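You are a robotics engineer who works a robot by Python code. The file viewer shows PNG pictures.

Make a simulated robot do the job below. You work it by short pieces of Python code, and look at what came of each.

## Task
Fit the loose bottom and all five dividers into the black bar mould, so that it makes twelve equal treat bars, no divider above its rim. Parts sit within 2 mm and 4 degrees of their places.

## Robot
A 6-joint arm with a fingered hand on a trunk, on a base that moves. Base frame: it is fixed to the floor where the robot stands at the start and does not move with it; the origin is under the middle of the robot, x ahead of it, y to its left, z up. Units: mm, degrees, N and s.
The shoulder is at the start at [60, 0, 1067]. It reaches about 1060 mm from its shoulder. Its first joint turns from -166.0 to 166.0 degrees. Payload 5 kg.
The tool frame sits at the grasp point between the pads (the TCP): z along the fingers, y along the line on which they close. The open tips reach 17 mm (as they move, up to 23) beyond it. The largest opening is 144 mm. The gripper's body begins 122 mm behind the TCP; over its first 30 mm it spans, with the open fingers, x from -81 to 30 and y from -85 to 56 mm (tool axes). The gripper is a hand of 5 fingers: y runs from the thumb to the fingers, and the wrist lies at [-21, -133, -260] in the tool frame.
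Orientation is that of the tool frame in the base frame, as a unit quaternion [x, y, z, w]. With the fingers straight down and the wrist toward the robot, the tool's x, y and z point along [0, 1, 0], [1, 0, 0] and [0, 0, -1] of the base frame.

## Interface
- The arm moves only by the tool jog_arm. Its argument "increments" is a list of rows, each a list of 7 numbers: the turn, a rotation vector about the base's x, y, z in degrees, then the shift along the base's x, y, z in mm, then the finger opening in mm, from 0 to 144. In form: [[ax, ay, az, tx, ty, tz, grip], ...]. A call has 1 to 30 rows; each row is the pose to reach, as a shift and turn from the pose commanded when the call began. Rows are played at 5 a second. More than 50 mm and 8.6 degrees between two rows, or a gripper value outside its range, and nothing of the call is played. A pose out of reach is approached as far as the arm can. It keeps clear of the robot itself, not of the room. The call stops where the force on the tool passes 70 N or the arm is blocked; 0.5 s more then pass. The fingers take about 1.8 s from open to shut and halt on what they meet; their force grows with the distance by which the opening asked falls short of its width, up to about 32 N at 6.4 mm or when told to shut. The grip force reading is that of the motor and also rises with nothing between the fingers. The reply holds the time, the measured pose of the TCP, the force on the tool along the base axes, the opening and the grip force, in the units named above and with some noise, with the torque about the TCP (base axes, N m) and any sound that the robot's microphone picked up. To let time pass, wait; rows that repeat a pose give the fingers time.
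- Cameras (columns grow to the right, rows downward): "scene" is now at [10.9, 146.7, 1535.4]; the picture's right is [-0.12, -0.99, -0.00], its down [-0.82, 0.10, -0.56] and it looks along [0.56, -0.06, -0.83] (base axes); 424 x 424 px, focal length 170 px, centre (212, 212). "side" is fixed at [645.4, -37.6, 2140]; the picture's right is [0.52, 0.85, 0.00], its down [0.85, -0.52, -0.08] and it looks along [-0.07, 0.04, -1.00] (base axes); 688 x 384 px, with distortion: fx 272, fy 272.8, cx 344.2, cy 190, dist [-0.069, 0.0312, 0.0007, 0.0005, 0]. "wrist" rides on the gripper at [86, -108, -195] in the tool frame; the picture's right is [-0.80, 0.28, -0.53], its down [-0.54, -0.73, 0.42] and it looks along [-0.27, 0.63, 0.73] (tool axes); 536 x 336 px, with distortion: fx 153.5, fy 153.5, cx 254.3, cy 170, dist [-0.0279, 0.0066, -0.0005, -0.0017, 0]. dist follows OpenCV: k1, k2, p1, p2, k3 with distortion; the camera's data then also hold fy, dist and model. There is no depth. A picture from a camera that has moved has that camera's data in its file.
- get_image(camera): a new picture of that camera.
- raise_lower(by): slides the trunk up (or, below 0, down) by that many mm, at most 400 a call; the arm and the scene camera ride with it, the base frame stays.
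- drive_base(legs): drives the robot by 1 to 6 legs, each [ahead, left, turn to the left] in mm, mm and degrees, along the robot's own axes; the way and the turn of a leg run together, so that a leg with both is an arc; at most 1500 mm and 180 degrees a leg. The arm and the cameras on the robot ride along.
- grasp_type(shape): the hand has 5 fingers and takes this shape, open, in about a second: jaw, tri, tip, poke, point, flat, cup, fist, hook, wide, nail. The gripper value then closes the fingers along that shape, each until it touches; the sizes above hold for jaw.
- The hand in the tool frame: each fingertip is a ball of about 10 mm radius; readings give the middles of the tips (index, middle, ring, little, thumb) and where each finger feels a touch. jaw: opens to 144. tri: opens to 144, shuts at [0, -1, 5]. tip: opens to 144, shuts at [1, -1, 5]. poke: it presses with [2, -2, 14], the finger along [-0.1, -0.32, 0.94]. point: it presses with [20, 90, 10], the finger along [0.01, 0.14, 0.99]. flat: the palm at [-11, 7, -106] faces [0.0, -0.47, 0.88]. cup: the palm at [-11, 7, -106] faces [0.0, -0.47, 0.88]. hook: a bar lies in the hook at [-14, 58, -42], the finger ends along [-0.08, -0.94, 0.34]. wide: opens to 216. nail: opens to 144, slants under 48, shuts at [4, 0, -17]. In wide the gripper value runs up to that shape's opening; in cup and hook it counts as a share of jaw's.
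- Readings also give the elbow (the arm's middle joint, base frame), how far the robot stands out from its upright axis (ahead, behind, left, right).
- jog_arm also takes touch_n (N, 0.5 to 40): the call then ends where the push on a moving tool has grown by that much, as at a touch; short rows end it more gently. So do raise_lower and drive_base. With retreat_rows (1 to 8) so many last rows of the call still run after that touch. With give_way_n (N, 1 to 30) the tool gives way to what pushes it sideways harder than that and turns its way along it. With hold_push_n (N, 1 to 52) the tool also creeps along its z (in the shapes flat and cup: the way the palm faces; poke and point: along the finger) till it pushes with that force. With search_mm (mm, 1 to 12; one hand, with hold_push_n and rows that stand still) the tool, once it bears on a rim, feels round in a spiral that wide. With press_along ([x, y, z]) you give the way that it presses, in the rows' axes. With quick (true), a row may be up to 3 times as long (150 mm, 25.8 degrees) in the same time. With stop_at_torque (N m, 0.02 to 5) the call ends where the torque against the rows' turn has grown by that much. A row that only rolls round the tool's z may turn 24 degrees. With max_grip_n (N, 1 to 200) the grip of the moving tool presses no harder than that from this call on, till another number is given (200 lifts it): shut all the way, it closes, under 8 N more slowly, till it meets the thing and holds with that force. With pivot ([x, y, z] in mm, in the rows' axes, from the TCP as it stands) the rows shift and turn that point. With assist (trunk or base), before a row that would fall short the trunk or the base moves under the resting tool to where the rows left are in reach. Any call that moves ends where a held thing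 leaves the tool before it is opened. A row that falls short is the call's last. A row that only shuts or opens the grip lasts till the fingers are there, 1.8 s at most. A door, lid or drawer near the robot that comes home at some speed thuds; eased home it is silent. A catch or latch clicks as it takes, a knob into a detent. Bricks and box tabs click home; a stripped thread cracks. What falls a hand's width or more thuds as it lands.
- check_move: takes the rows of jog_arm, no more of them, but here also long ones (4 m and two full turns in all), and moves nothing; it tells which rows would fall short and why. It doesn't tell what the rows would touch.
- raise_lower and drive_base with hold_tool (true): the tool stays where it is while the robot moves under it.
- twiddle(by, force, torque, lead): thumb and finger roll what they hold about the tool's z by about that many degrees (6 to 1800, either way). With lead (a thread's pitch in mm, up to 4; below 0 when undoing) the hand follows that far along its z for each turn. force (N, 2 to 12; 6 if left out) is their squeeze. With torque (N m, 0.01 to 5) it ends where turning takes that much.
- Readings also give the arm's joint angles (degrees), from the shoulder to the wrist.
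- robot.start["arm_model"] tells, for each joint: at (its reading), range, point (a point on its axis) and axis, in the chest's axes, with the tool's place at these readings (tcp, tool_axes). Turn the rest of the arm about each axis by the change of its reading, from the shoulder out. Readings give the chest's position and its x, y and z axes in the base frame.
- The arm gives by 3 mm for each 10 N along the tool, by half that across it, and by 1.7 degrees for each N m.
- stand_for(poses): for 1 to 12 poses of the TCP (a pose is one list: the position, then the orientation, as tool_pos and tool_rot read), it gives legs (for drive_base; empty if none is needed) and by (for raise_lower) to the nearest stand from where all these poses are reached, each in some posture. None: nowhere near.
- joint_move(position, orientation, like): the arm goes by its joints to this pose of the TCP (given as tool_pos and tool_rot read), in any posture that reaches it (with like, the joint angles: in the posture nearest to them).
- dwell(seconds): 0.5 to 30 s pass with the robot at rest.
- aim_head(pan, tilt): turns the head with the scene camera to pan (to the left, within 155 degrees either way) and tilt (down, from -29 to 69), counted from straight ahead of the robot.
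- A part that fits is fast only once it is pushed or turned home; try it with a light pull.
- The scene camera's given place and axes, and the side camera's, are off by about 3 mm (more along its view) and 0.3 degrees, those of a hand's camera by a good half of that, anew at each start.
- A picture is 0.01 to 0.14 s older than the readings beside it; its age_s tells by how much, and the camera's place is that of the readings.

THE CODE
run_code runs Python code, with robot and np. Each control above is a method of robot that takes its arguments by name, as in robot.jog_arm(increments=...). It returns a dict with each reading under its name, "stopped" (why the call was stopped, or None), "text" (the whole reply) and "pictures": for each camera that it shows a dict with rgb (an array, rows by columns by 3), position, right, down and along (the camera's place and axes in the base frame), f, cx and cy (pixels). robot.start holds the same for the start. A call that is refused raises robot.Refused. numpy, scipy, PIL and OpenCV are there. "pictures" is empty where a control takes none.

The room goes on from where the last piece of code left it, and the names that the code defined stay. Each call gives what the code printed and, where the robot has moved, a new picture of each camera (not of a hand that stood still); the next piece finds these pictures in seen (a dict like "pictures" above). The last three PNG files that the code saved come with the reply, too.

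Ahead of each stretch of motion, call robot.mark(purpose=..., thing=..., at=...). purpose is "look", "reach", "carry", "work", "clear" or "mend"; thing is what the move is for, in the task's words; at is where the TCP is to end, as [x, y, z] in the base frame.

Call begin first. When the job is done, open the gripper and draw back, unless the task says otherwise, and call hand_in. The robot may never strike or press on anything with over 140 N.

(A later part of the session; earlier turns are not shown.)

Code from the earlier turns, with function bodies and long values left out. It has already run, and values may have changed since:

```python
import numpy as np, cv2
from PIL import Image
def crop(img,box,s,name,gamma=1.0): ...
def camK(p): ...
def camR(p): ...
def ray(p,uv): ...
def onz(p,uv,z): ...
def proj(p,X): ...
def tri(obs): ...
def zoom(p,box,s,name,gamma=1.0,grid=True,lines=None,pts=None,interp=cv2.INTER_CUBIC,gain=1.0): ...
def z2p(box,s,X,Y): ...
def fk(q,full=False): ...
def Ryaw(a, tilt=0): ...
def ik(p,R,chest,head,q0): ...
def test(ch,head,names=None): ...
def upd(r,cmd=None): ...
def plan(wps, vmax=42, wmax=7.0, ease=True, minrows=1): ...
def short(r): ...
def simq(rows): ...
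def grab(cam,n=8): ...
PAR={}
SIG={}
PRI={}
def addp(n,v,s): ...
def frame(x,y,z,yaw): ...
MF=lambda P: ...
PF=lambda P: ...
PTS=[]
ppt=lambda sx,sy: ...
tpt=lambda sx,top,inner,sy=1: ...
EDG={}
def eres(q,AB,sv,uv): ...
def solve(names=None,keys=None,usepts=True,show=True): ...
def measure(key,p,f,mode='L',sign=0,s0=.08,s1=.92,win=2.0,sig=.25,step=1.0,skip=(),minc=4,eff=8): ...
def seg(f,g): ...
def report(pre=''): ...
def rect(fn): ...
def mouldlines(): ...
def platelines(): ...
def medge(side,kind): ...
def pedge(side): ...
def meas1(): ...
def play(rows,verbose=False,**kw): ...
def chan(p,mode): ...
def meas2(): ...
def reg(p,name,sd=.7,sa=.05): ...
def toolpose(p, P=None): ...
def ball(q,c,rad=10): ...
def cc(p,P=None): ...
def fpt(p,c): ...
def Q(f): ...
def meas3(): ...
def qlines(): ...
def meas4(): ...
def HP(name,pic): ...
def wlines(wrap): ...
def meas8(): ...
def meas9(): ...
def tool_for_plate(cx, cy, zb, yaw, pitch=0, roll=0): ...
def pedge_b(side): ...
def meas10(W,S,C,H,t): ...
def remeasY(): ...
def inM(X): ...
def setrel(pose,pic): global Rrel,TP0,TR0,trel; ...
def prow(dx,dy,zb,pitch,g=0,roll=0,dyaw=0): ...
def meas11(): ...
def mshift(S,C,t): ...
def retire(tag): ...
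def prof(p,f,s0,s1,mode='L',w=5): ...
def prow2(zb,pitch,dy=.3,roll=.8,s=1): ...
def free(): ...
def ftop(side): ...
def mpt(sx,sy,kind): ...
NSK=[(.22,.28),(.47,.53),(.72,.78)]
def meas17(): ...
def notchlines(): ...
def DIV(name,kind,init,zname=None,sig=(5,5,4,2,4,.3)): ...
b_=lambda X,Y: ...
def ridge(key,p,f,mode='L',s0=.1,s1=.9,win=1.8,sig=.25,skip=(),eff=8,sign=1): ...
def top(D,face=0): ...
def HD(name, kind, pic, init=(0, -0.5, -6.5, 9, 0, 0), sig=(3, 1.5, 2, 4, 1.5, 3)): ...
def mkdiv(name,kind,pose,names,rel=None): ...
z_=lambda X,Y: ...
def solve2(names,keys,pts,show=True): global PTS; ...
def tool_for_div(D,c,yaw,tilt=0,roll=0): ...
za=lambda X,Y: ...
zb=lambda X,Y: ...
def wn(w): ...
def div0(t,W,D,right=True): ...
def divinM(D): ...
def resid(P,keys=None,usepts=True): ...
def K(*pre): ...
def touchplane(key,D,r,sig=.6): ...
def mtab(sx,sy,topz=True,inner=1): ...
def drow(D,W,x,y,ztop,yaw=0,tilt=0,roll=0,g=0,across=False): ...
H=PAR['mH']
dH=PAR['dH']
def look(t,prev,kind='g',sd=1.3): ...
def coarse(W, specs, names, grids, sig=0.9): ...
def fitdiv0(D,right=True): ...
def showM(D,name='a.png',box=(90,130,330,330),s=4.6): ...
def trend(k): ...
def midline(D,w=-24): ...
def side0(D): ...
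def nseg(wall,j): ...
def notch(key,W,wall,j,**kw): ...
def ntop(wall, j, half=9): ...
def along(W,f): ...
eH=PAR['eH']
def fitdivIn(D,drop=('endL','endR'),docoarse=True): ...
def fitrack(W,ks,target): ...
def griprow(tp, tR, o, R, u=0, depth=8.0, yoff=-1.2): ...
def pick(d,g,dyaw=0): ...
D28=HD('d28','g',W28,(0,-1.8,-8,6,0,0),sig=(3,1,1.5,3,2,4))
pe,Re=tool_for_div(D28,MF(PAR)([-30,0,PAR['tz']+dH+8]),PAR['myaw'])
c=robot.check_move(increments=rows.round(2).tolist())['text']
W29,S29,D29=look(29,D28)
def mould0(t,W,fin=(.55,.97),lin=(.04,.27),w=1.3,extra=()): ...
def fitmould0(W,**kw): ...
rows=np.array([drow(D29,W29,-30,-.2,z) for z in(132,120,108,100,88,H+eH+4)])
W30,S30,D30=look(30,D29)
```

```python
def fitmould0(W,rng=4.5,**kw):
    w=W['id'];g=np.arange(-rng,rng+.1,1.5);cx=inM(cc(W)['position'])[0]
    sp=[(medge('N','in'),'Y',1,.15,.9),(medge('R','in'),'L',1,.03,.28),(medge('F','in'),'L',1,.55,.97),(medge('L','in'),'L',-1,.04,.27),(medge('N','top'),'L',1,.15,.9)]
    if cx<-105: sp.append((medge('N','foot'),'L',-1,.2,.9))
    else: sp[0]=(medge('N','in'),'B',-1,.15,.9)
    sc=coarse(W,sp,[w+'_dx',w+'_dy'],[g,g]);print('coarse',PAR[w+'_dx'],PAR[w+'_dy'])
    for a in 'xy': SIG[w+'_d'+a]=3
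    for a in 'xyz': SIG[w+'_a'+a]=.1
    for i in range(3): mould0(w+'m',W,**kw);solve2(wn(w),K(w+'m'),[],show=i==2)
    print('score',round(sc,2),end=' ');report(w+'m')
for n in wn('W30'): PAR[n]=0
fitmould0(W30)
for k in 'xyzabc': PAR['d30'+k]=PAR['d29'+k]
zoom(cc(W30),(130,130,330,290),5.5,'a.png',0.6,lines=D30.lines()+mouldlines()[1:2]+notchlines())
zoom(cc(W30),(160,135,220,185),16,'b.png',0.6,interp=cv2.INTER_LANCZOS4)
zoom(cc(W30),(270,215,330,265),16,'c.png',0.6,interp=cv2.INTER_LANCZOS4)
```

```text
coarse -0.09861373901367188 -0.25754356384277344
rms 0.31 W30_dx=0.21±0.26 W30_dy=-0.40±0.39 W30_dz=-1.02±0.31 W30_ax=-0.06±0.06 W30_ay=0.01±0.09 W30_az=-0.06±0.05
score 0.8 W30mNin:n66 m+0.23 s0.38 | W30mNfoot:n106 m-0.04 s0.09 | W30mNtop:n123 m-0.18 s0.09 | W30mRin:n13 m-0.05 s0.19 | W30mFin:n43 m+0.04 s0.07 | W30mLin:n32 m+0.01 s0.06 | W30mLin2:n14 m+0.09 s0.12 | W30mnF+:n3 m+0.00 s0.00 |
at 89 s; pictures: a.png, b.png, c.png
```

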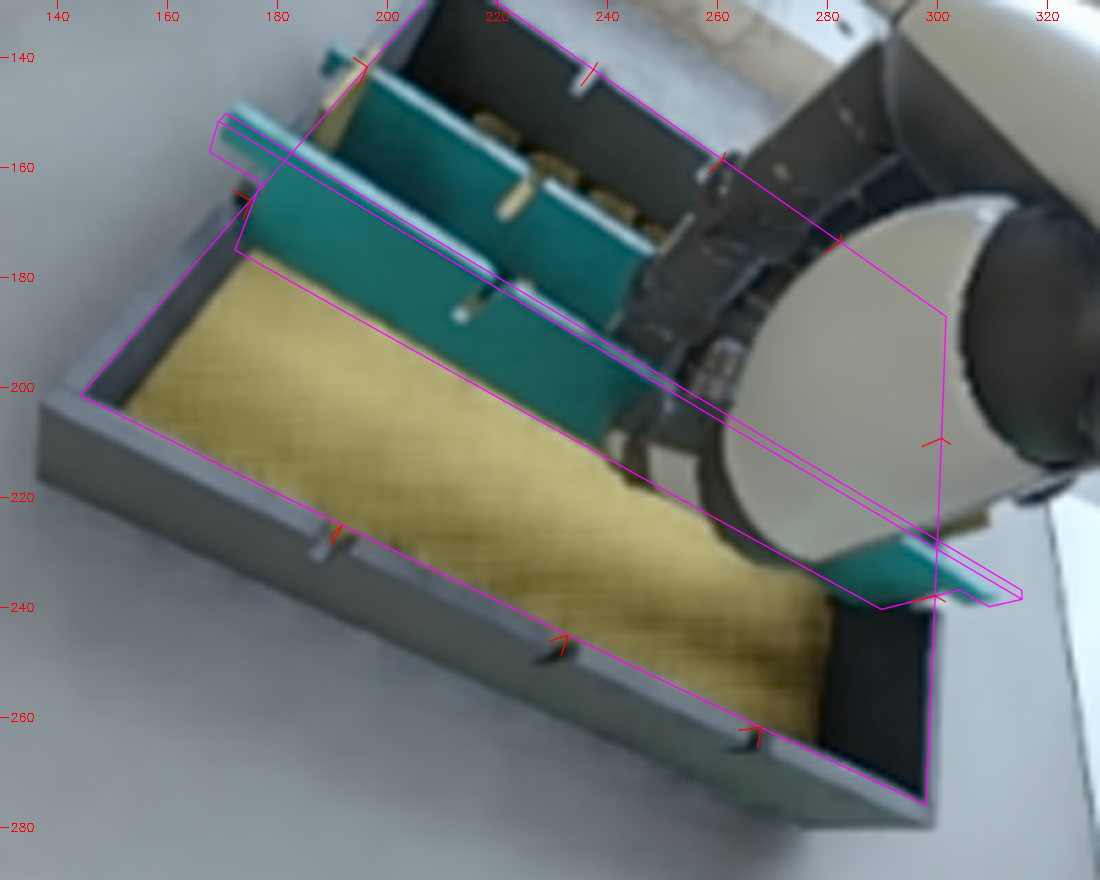

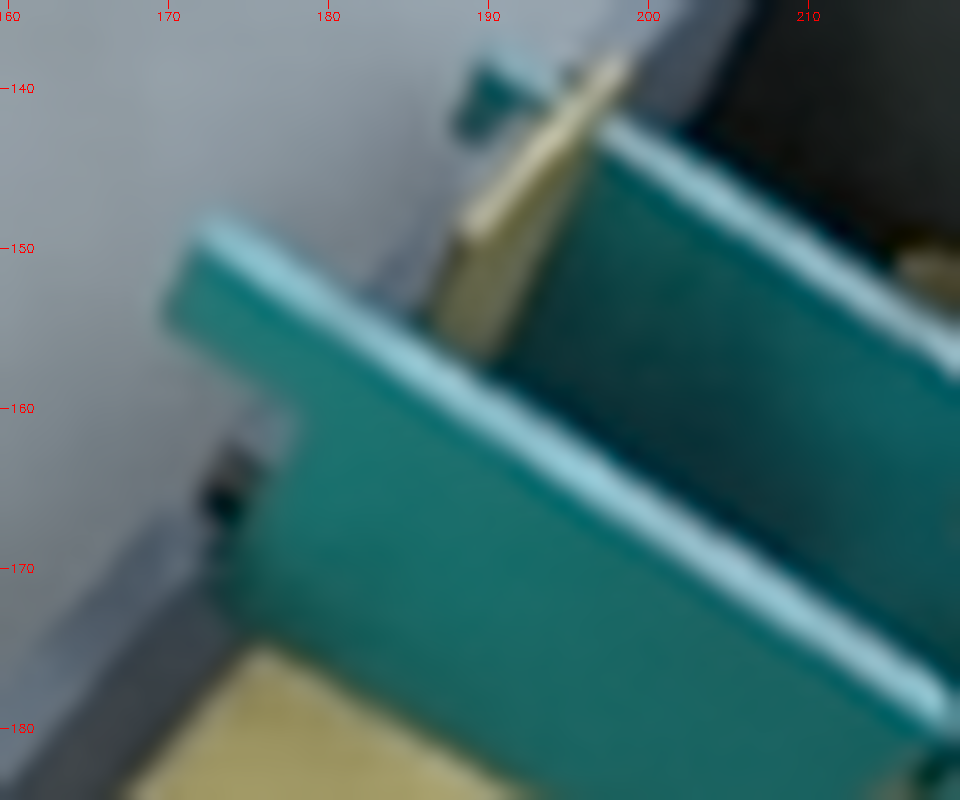

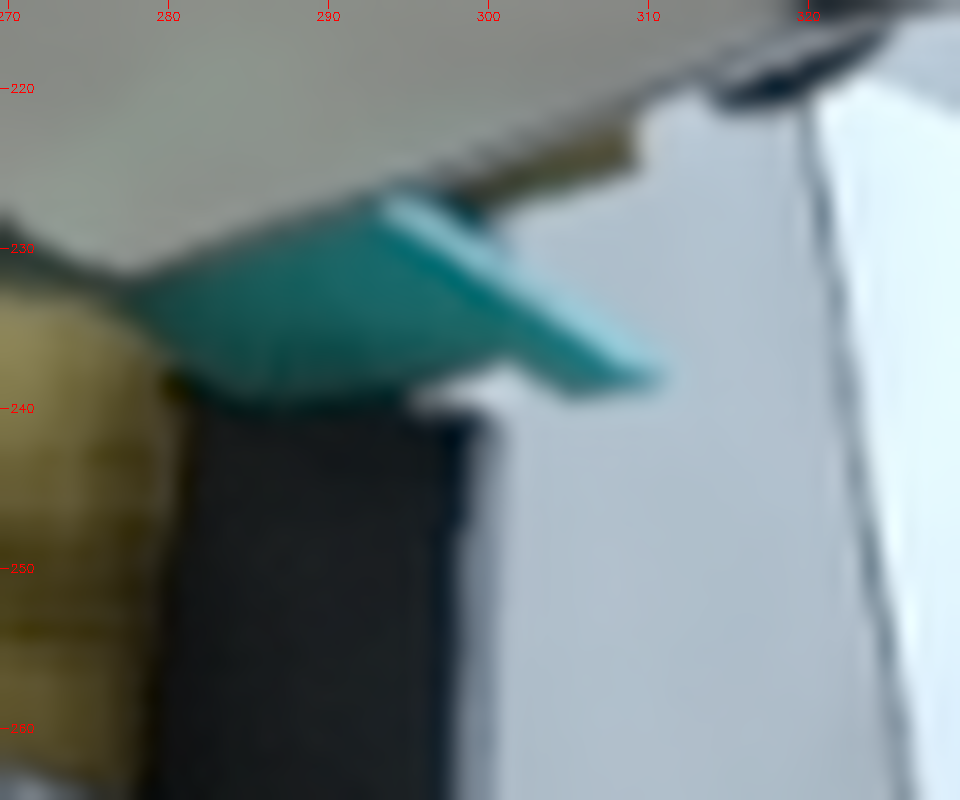

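```python
import inspect
print({k:round(PAR[k],2) for k in D30.names}, D30.names)
print(PTS[:2] if len(PTS) else PTS)
showM(D30)
zoom(cc(W30),(160,135,215,185),16,'b.png',0.6,lines=D30.lines()+notchlines())
zoom(cc(W30),(270,215,330,265),16,'c.png',0.6,lines=D30.lines()+notchlines())
```

```text
{'d30x': -1.77, 'd30y': 0.1, 'd30z': -8.69, 'd30a': 4.94, 'd30b': -0.73, 'd30c': 0.02} ['d30x', 'd30y', 'd30z', 'd30a', 'd30b', 'd30c']
[({'position': array([ 631.4,   44.8, 1111.3]), 'right': array([0.7228, 0.4401, 0.5328]), 'down': array([ 0.6785, -0.5984, -0.4262]), 'along': array([ 0.1312,  0.6695, -0.7312]), 'f': 153.5, 'cx': 254.3, 'cy': 170.0, 'fy': 153.5, 'dist': array([-0.0279,  0.0066, -0.0005, -0.0017,  0.    ]), 'model': 'radial', 'age_s': 0.115, 'rgb': array([[[243, 246, 249],
        [243, 246, 249],
        [243, 246, 249],
        ...,
        [119, 117,  96],
        [119, 117,  96],
        [119, 117,  96]],

       [[242, 246, 249],
        [242, 246, 249],
        [242, 246, 249],
        ...,
        [119, 117,  96],
        [119, 117,  96],
        [118, 117,  96]],

       [[241, 247, 250],
        [241, 247, 250],
        [241, 247, 250],
        ...,
        [119, 117,  96],
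        [118, 117,  96],
        [118, 116,  95]],

       ...,

       [[219, 248, 253],
        [219, 248, 253],
        [219, 248, 253],
        ...,
        [ 19,  24,  30],
        [ 19,  24,  31],
        [ 19,  25,  31]],

       [[219, 248, 253],
        [219, 248, 253],
        [219, 248, 253],
        ...,
        [ 18,  23,  30],
        [ 18,  24,  30],
        [ 19,  24,  31]],

       [[218, 248, 253],
        [219, 248, 253],
        [219, 248, 253],
        ...,
        [ 17,  23,  29],
        [ 18,  23,  29],
        [ 18,  23,  29]]], shape=(336, 536, 3), dtype=uint8), 'f32': array([[[243.1875, 246.5625, 249.75  ],
        [243.125 , 246.5625, 249.6875],
        [243.5   , 246.875 , 249.875 ],
        ...,
        [119.375 , 117.6875,  96.5625],
        [119.4375, 117.6875,  96.375 ],
        [119.25  , 117.6875,  96.625 ]],

       [[242.5625, 246.75  , 249.75  ],
        [242.8125, 246.8125, 249.875 ],
        [242.875 , 246.9375, 249.9375],
        ...,
        [119.25  , 117.4375,  96.4375],
        [119.3125, 117.5   ,  96.4375],
        [118.75  , 117.25  ,  96.25  ]],

       [[241.    , 247.5   , 250.5   ],
        [241.1875, 247.625 , 250.4375],
        [241.5625, 247.625 , 250.4375],
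        ...,
        [119.1875, 117.25  ,  96.6875],
        [118.875 , 117.125 ,  96.5   ],
        [118.375 , 116.5625,  95.875 ]],

       ...,

       [[219.6875, 248.25  , 253.5   ],
        [219.75  , 248.6875, 253.625 ],
        [219.75  , 248.5625, 253.5625],
        ...,
        [ 19.125 ,  24.25  ,  30.75  ],
        [ 19.625 ,  24.5625,  31.1875],
        [ 19.8125,  25.125 ,  31.5   ]],

       [[219.375 , 248.4375, 253.375 ],
        [219.4375, 248.5   , 253.5   ],
        [219.5625, 248.6875, 253.4375],
        ...,
        [ 18.5625,  23.625 ,  30.    ],
        [ 18.875 ,  24.0625,  30.4375],
        [ 19.3125,  24.5   ,  31.125 ]],

       [[218.6875, 248.0625, 253.0625],
        [219.9375, 248.75  , 253.6875],
        [219.75  , 248.75  , 253.625 ],
        ...,
        [ 17.9375,  23.125 ,  29.4375],
        [ 18.0625,  23.375 ,  29.9375],
        [ 18.0625,  23.1875,  29.6875]]], shape=(336, 536, 3), dtype=float32), 'cam': 'wrist', 'psd': array([0., 0., 0.]), 'tp': array([695.6, 169.1, 916.1]), 'tR': array([[-0.97879349, -0.20483772, -0.0021946 ],
       [-0.20484172,  0.97879349,  0.00178287],
       [ 0.00178287,  0.0021946 , -0.999996  ]]), 'id': 'W3'}, <function retire.<locals>.<lambda>.<locals>.<lambda> at 0x7f639f6187c0>, array([245.70833333, 186.20833333]), 0.35), ({'position': array([ 631.4,   44.8, 1111.3]), 'right': array([0.7228, 0.4401, 0.5328]), 'down': array([ 0.6785, -0.5984, -0.4262]), 'along': array([ 0.1312,  0.6695, -0.7312]), 'f': 153.5, 'cx': 254.3, 'cy': 170.0, 'fy': 153.5, 'dist': array([-0.0279,  0.0066, -0.0005, -0.0017,  0.    ]), 'model': 'radial', 'age_s': 0.115, 'rgb': array([[[243, 246, 249],
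        [243, 246, 249],
        [243, 246, 249],
        ...,
        [119, 117,  96],
        [119, 117,  96],
        [119, 117,  96]],

       [[242, 246, 249],
        [242, 246, 249],
        [242, 246, 249],
        ...,
        [119, 117,  96],
        [119, 117,  96],
        [118, 117,  96]],

       [[241, 247, 250],
        [241, 247, 250],
        [241, 247, 250],
        ...,
        [119, 117,  96],
        [118, 117,  96],
        [118, 116,  95]],

       ...,

       [[219, 248, 253],
        [219, 248, 253],
        [219, 248, 253],
        ...,
        [ 19,  24,  30],
        [ 19,  24,  31],
        [ 19,  25,  31]],

       [[219, 248, 253],
        [219, 248, 253],
        [219, 248, 253],
        ...,
        [ 18,  23,  30],
        [ 18,  24,  30],
        [ 19,  24,  31]],

       [[218, 248, 253],
        [219, 248, 253],
        [219, 248, 253],
        ...,
        [ 17,  23,  29],
        [ 18,  23,  29],
        [ 18,  23,  29]]], shape=(336, 536, 3), dtype=uint8), 'f32': array([[[243.1875, 246.5625, 249.75  ],
        [243.125 , 246.5625, 249.6875],
        [243.5   , 246.875 , 249.875 ],
        ...,
        [119.375 , 117.6875,  96.5625],
        [119.4375, 117.6875,  96.375 ],
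        [119.25  , 117.6875,  96.625 ]],

       [[242.5625, 246.75  , 249.75  ],
        [242.8125, 246.8125, 249.875 ],
        [242.875 , 246.9375, 249.9375],
        ...,
        [119.25  , 117.4375,  96.4375],
        [119.3125, 117.5   ,  96.4375],
        [118.75  , 117.25  ,  96.25  ]],

       [[241.    , 247.5   , 250.5   ],
        [241.1875, 247.625 , 250.4375],
        [241.5625, 247.625 , 250.4375],
        ...,
        [119.1875, 117.25  ,  96.6875],
        [118.875 , 117.125 ,  96.5   ],
        [118.375 , 116.5625,  95.875 ]],

       ...,

       [[219.6875, 248.25  , 253.5   ],
        [219.75  , 248.6875, 253.625 ],
        [219.75  , 248.5625, 253.5625],
        ...,
        [ 19.125 ,  24.25  ,  30.75  ],
        [ 19.625 ,  24.5625,  31.1875],
        [ 19.8125,  25.125 ,  31.5   ]],

       [[219.375 , 248.4375, 253.375 ],
        [219.4375, 248.5   , 253.5   ],
        [219.5625, 248.6875, 253.4375],
        ...,
        [ 18.5625,  23.625 ,  30.    ],
        [ 18.875 ,  24.0625,  30.4375],
        [ 19.3125,  24.5   ,  31.125 ]],

       [[218.6875, 248.0625, 253.0625],
        [219.9375, 248.75  , 253.6875],
        [219.75  , 248.75  , 253.625 ],
        ...,
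        [ 17.9375,  23.125 ,  29.4375],
        [ 18.0625,  23.375 ,  29.9375],
        [ 18.0625,  23.1875,  29.6875]]], shape=(336, 536, 3), dtype=float32), 'cam': 'wrist', 'psd': array([0., 0., 0.]), 'tp': array([695.6, 169.1, 916.1]), 'tR': array([[-0.97879349, -0.20483772, -0.0021946 ],
       [-0.20484172,  0.97879349,  0.00178287],
       [ 0.00178287,  0.0021946 , -0.999996  ]]), 'id': 'W3'}, <function retire.<locals>.<lambda>.<locals>.<lambda> at 0x7f639f6189a0>, array([258.875, 193.875]), 0.35)]
at 89 s; pictures: a.png, b.png, c.png
```

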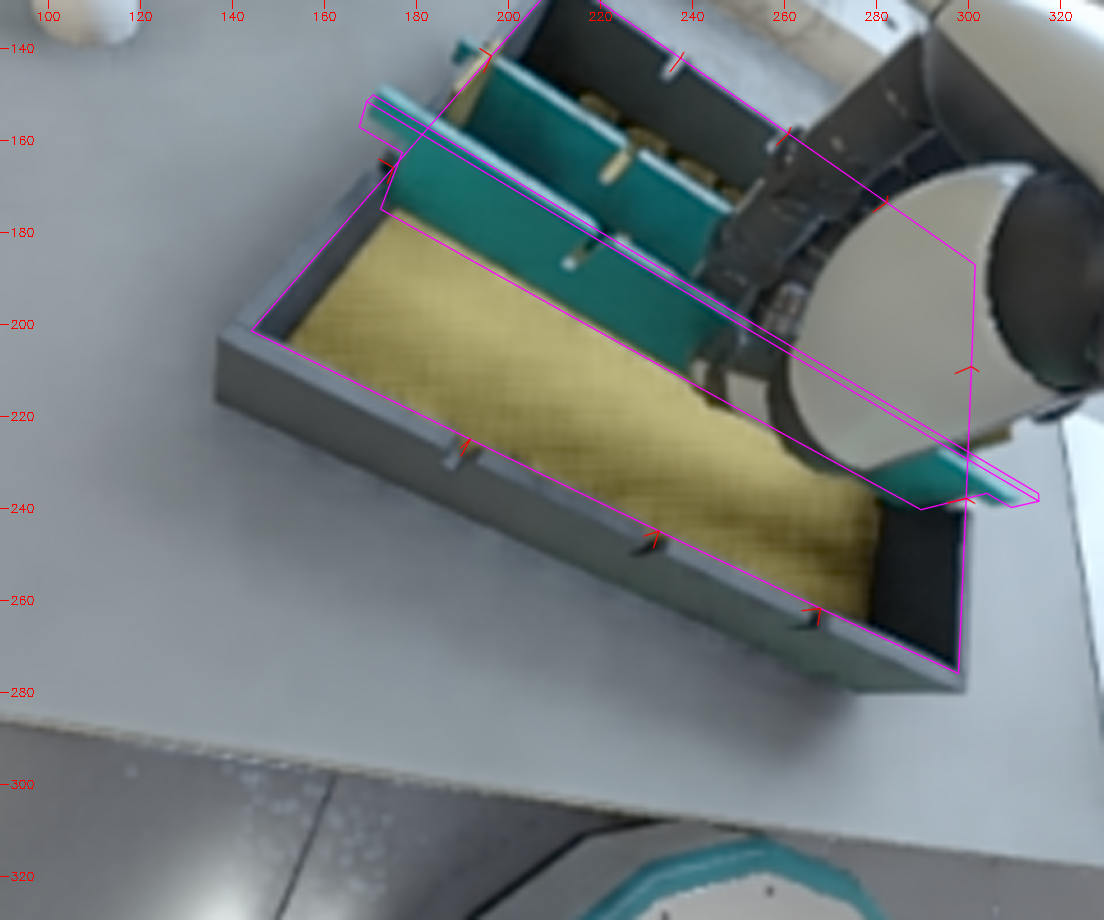

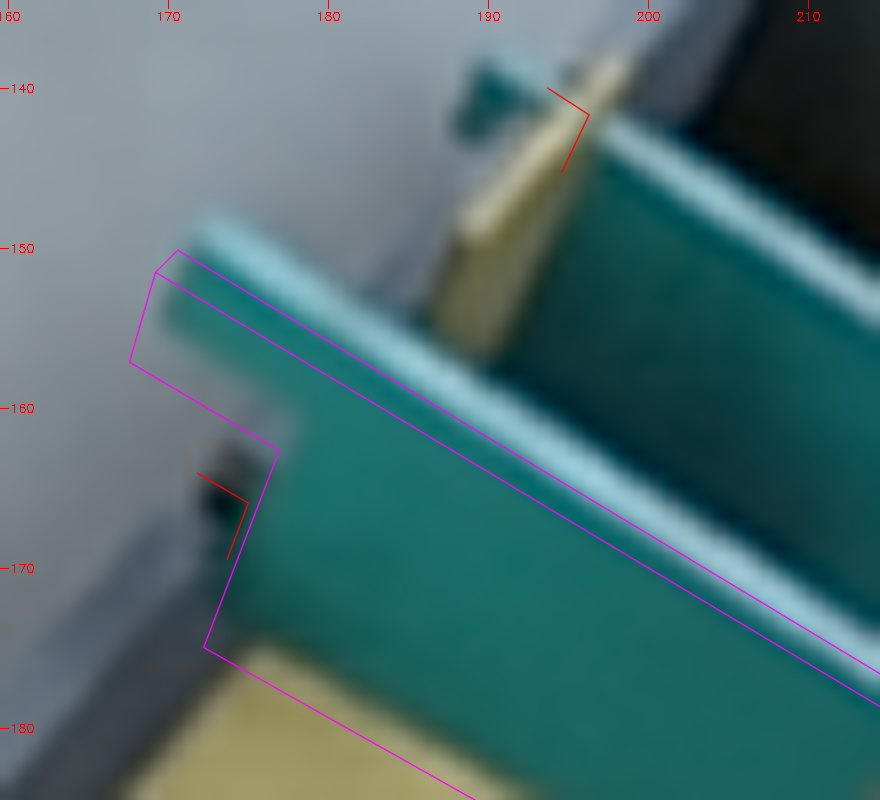

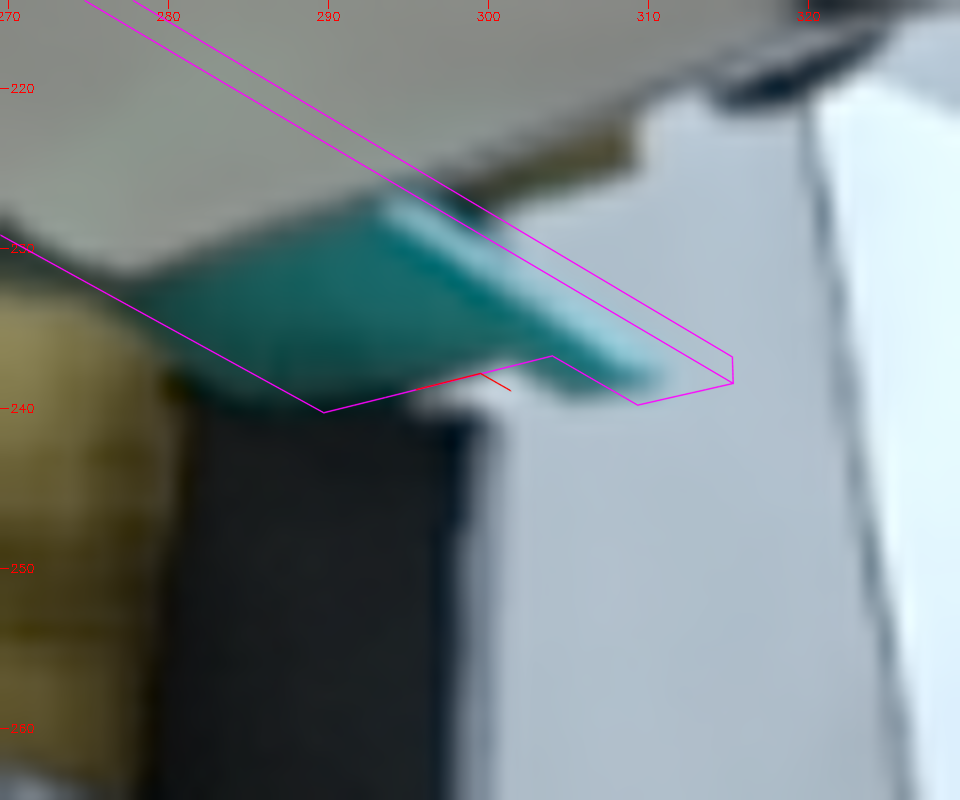

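```python
bb=(160,135);cb=(270,215)
pts=[(W30,D30(1,'tip'),z2p(bb,16,196,240),.5),(W30,D30(1,'tipb'),z2p(bb,16,160,320),.5),(W30,D30(1,'inner'),z2p(bb,16,298,410),.5),
     (W30,D30(-1,'tip'),z2p(cb,16,665,382),.5),(W30,D30(-1,'tipb'),z2p(cb,16,572,400),.5),(W30,D30(-1,'inner'),z2p(cb,16,510,357),.5)]
for k in K('W30d'): EDG.pop(k,None)
touchplane('W30dtouch',D30,D30.r)
solve2(D30.names,['W30dtouch'],pts); divinM(D30)
fitdivIn(D30)
showM(D30)
zoom(cc(W30),(160,135,215,185),16,'b.png',0.6,lines=D30.lines()+notchlines())
zoom(cc(W30),(270,215,330,265),16,'c.png',0.6,lines=D30.lines()+notchlines())
```

```text
rms 0.81 d30x=-4.08±0.57 d30y=0.11±0.52 d30z=-9.02±0.77 d30a=5.27±1.89 d30b=3.72±0.51 d30c=1.09±0.38
top mid [-29.   -2.8  80.9] | L inner,bot [-31.6 116.9  77.3] [-31.7 119.7  41.7] | R inner,bot [ -26.6 -120.5   58.6] [ -26.7 -117.7   23. ] | yaw 1.22 tilt 0.14 roll 4.49
rms 0.43 d30x=-3.18±0.46 d30y=-0.04±0.37 d30z=-8.75±0.61 d30a=5.27±0.29 d30b=2.39±0.44 d30c=0.23±0.29
W30dtop:n63 m-0.00 s0.10 | W30dtopR:n8 m+0.00 s0.28 | W30dbot:n60 m+0.02 s0.08 | W30dearL:n6 m+0.06 s0.14 | W30dtipL:n4 m+0.19 s0.07 | W30dearR:n4 m+0.22 s0.21 | W30dtipR:n4 m-0.65 s0.11 | W30dS:n13 m-0.08 s0.11 | 
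top mid [-29.1  -1.9  80.7] | L inner,bot [-29.9 117.7  74.2] [-30.1 119.7  38.6] | R inner,bot [ -28.5 -120.1   61.1] [ -28.6 -118.1   25.4] | yaw 0.37 tilt 0.22 roll 3.17
at 89 s; pictures: a.png, b.png, c.png
```

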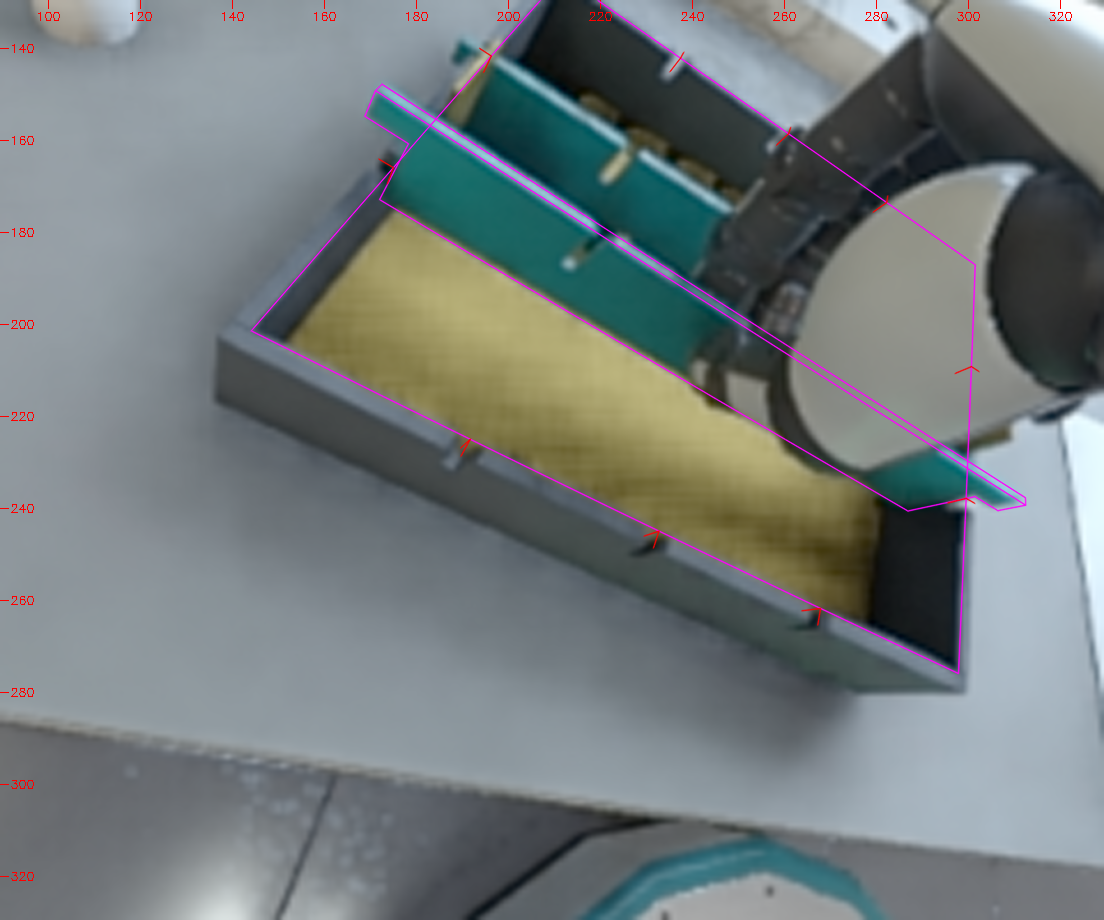

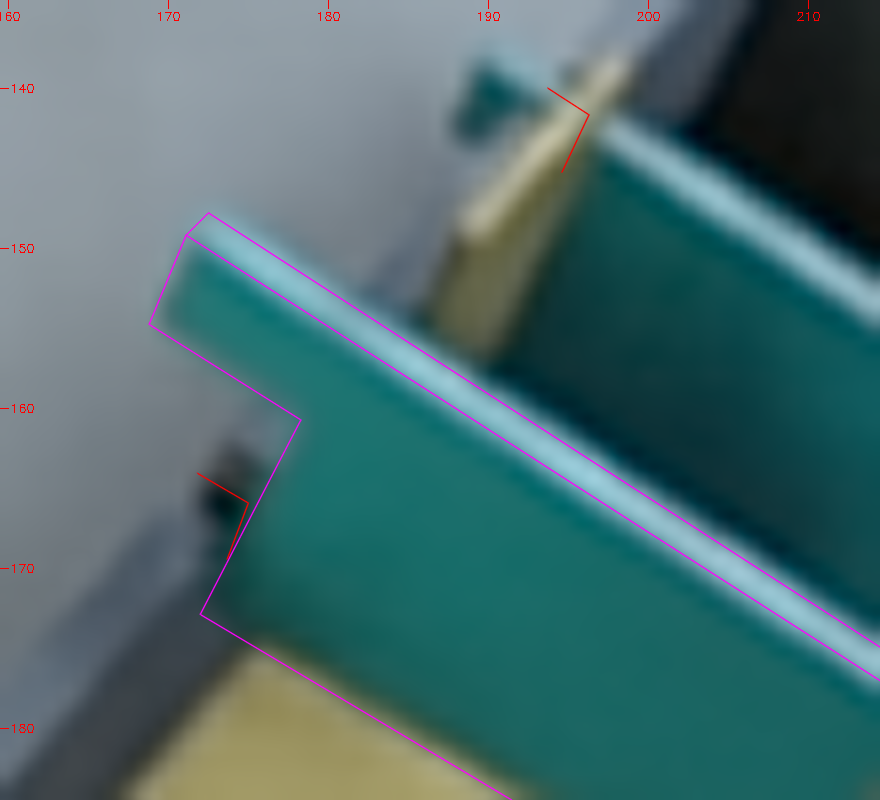

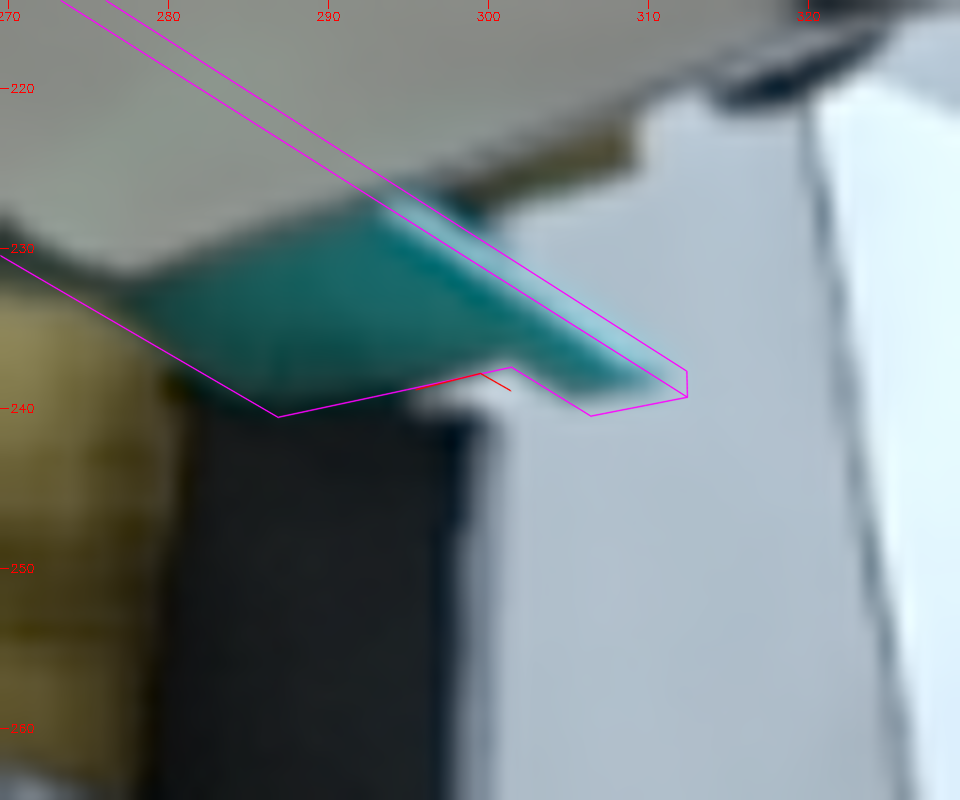

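```python
robot.mark(purpose="mend",thing="second green divider",at=[450.5,443,864])
rows=[]
for roll,zt,yb in[(3.0,81.2,-.3),(2.2,79.3,-.45),(1.2,76.5,-.5),(.4,73.5,-.5),(0,71,-.5)]:
    rows.append(drow(D30,W30,-30.1,yb-48.7*np.sin(np.radians(roll)),zt,roll=roll))
print(np.round(rows,2))
r=play(rows,touch_n=3)
W31,S31,D31=look(31,D30)
fitmould0(W31); fitdivIn(D31)
showM(D31)
zoom(cc(W31),(160,135,215,185),16,'b.png',0.6,lines=D31.lines()+notchlines())
zoom(cc(W31),(270,205,330,255),16,'c.png',0.6,lines=D31.lines()+notchlines())
```

```text
[[-0.16 -0.22 -0.37 -0.87 -1.01  0.52  0.  ]
 [-0.96 -0.26 -0.36 -0.89 -0.6  -1.42  0.  ]
 [-1.96 -0.3  -0.36 -0.91  0.04 -4.28  0.  ]
 [-2.76 -0.33 -0.36 -0.93  0.6  -7.32  0.  ]
 [-3.16 -0.35 -0.36 -0.94  0.88 -9.84  0.  ]]
t 90.0 stop: stopped in row 4: the force on the tool changed by as much as was asked; the commanded pose now lies on the row's line, as far along as the tool got | pos [449.5, 443.0, 872.7] yaw 2.05 z [ 0.0905 -0.004  -0.9959] | F [1.0, -1.1, 0.0] T [0.06, -0.03, -0.03] | gap 0.0 gf 14.0
    touch: [[13.7, 0.0, 5.1], [-13.4, 0.2, 5.5], -, -, [0.4, -2.7, 4.1]]
coarse 0.6981220399940036 -0.7446804924791197
rms 0.64 W31_dx=-0.10±0.33 W31_dy=-3.39±0.61 W31_dz=-0.91±0.50 W31_ax=-0.39±0.08 W31_ay=0.22±0.15 W31_az=-0.52±0.07
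score 0.8 W31mNin:n57 m+0.39 s0.46 | W31mNfoot:n106 m-0.34 s0.14 | W31mNtop:n123 m-0.14 s0.19 | W31mRin:n23 m-0.15 s0.46 | W31mFin:n43 m+0.21 s0.17 | W31mLin:n32 m+0.02 s0.06 | W31mLin2:n14 m+0.21 s0.12 | W31mnF+:n3 m-0.21 s0.00 | 
  few W31dearL
rms 0.61 d31x=-3.43±0.42 d31y=0.01±0.35 d31z=-8.81±0.55 d31a=6.11±0.29 d31b=3.93±0.41 d31c=-0.41±0.28
W31dtop:n63 m-0.01 s0.22 | W31dtopR:n8 m-0.02 s0.14 | W31dbot:n60 m+0.01 s0.07 | W31dtipL:n4 m+0.19 s0.04 | W31dearR:n4 m-0.00 s0.38 | W31dtipR:n4 m-1.27 s0.06 | W31dearL:n6 m+0.05 s0.10 | W31dS:n13 m-0.10 s0.10 | 
top mid [-29.9  -1.2  78.1] | L inner,bot [-28.3 118.5  73.4] [-28.7 121.   37.8] | R inner,bot [ -31.7 -119.1   56.6] [ -32.  -116.6   21. ] | yaw -0.76 tilt 0.63 roll 4.05
at 90 s; pictures: scene, wrist, side, a.png, b.png, c.png
```

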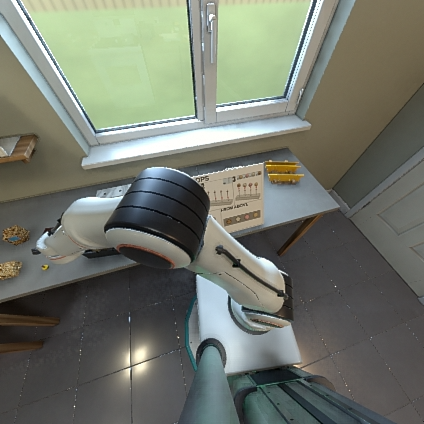

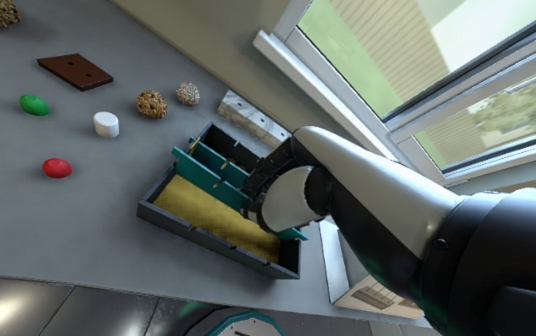

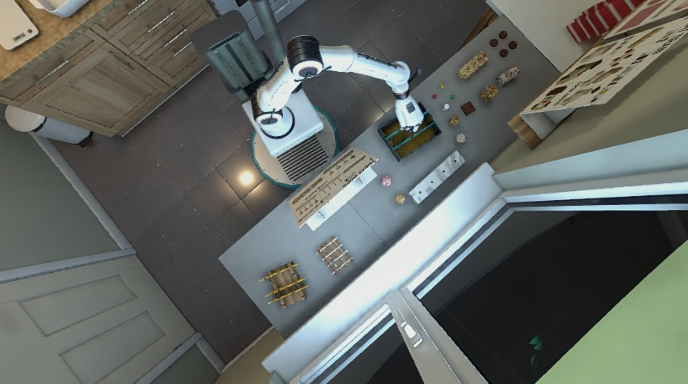

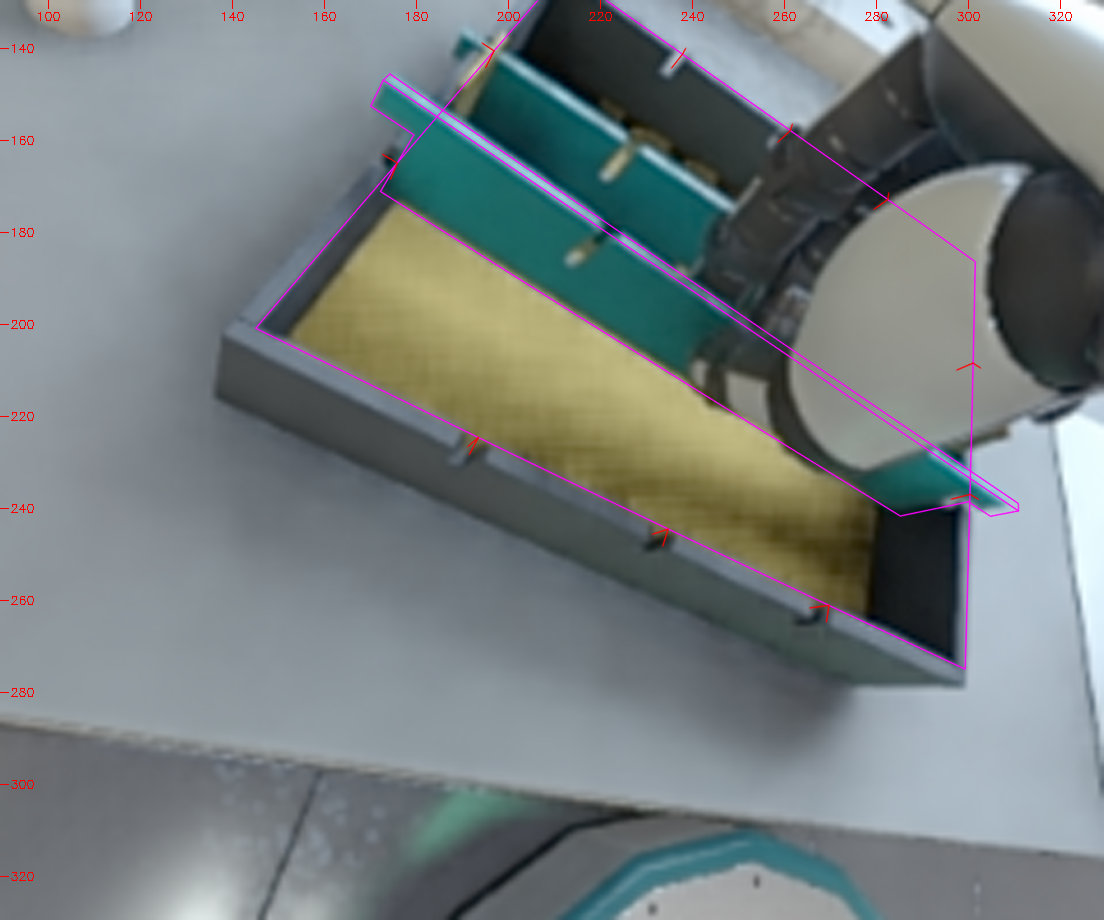

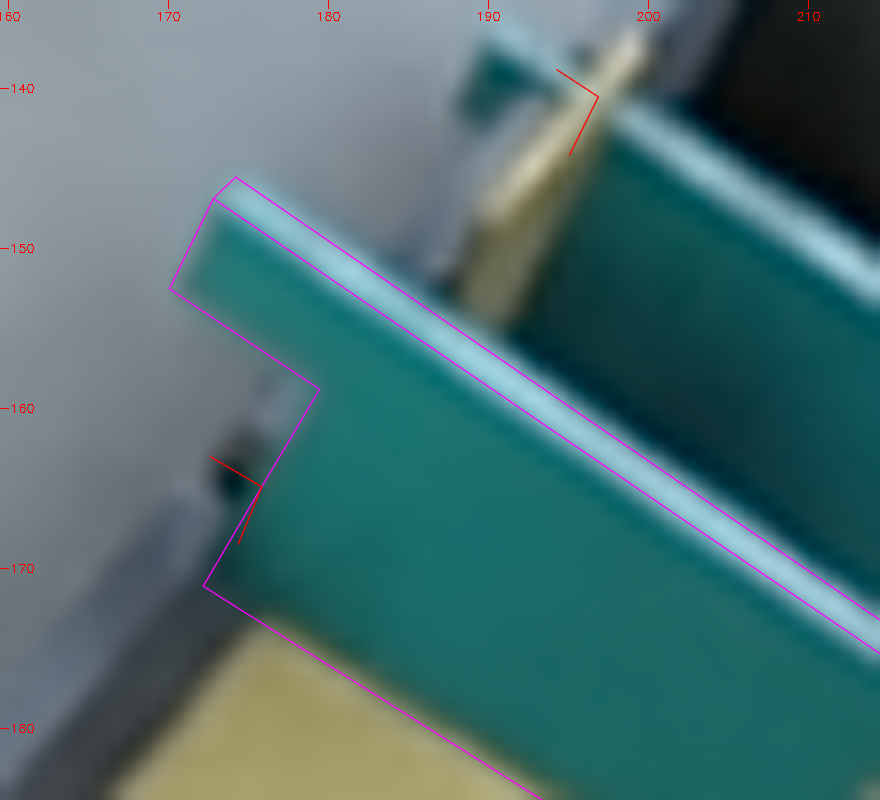

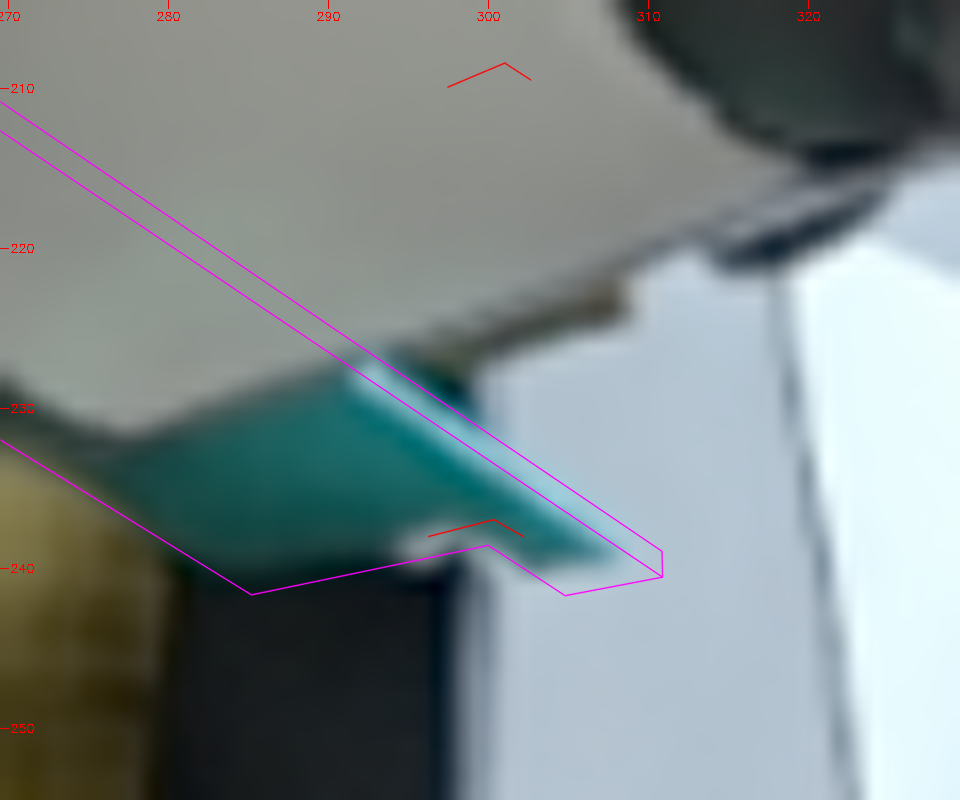

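```python
print(r['text'])
print({k:round(PAR[k],2) for k in ['mx','my','myaw','mA','mB','mt','mH','nd','gL','yL','earL','eH','dH','nx','ny'] if k in PAR})
for a in 'xyz': PAR['W31_d'+a]=PAR['W30_d'+a];PAR['W31_a'+a]=PAR['W30_a'+a]
print([round(PAR['W30_'+k],2) for k in('dx','dy','dz','ax','ay','az')])
zoom(cc(W30),(125,125,325,295),5.5,'a.png',0.5,lines=mouldlines()[:3]+notchlines())
zoom(cc(W31),(125,125,325,295),5.5,'b.png',0.5,lines=mouldlines()[:3]+notchlines())
a=zoom(cc(S30),(370,95,450,170),8,None,0.6,lines=mouldlines()[:1]);b=zoom(cc(S31),(370,95,450,170),8,None,0.6,lines=mouldlines()[:1])
Image.fromarray(np.hstack([a,b])).save('c.png')
```

```text
clock: 90.0
tool_pos: [449.5, 443.0, 872.7]
tool_rot: [0.694, 0.719, 0.03, 0.034]
ft_force: [1.0, -1.1, 0.0]
torque: [0.06, -0.03, -0.03]
finger_gap: 0.0
gripper_force: 14.0
shape: tri
fingertips: [[12.7, 6.7, 5.4], [-12.7, 8.5, 6.6], [-36.3, -5.6, -93.8], [-52.2, -7.0, -100.8], [0.8, -11.6, 3.8]]
touch: [[13.7, 0.0, 5.1], [-13.4, 0.2, 5.5], -, -, [0.4, -2.7, 4.1]]
joint angles: [-71.0, 28.5, 0.0, 102.3, -72.2, 56.8, 93.4]
elbow: [184.6, 96.1, 1358.8]
joints allow a turn about the tool's z of: [160.0, -50.0]
trunk travel left (down, up): [-476.0, 114.0]
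robot x, y, heading: [59.9, -92.4, 0.2]
stands out: [454.0, 319.0, 638.0, 319.0]
chest position: [60.5, -92.6, 1066.2]
chest axes: [[1.0, 0.0032, -0.0003], [-0.0032, 1.0, -0.0019], [0.0003, 0.0019, 1.0]]
head pan, tilt: [-6.6, 55.8]
stopped in row 4: the force on the tool changed by as much as was asked; the commanded pose now lies on the row's line, as far along as the tool got
{'mx': 477.67, 'my': 441.69, 'myaw': 2.26, 'mA': 124.41, 'mB': 94.64, 'mt': 4.78, 'mH': 56.85, 'nd': 10.0, 'gL': 119.09, 'yL': 89.36, 'earL': 13.4, 'eH': 13.05, 'dH': 48.74, 'nx': 30.0, 'ny': 60.0}
[0.21, -0.4, -1.02, -0.06, 0.01, -0.06]
at 90 s; pictures: a.png, b.png, c.png
```

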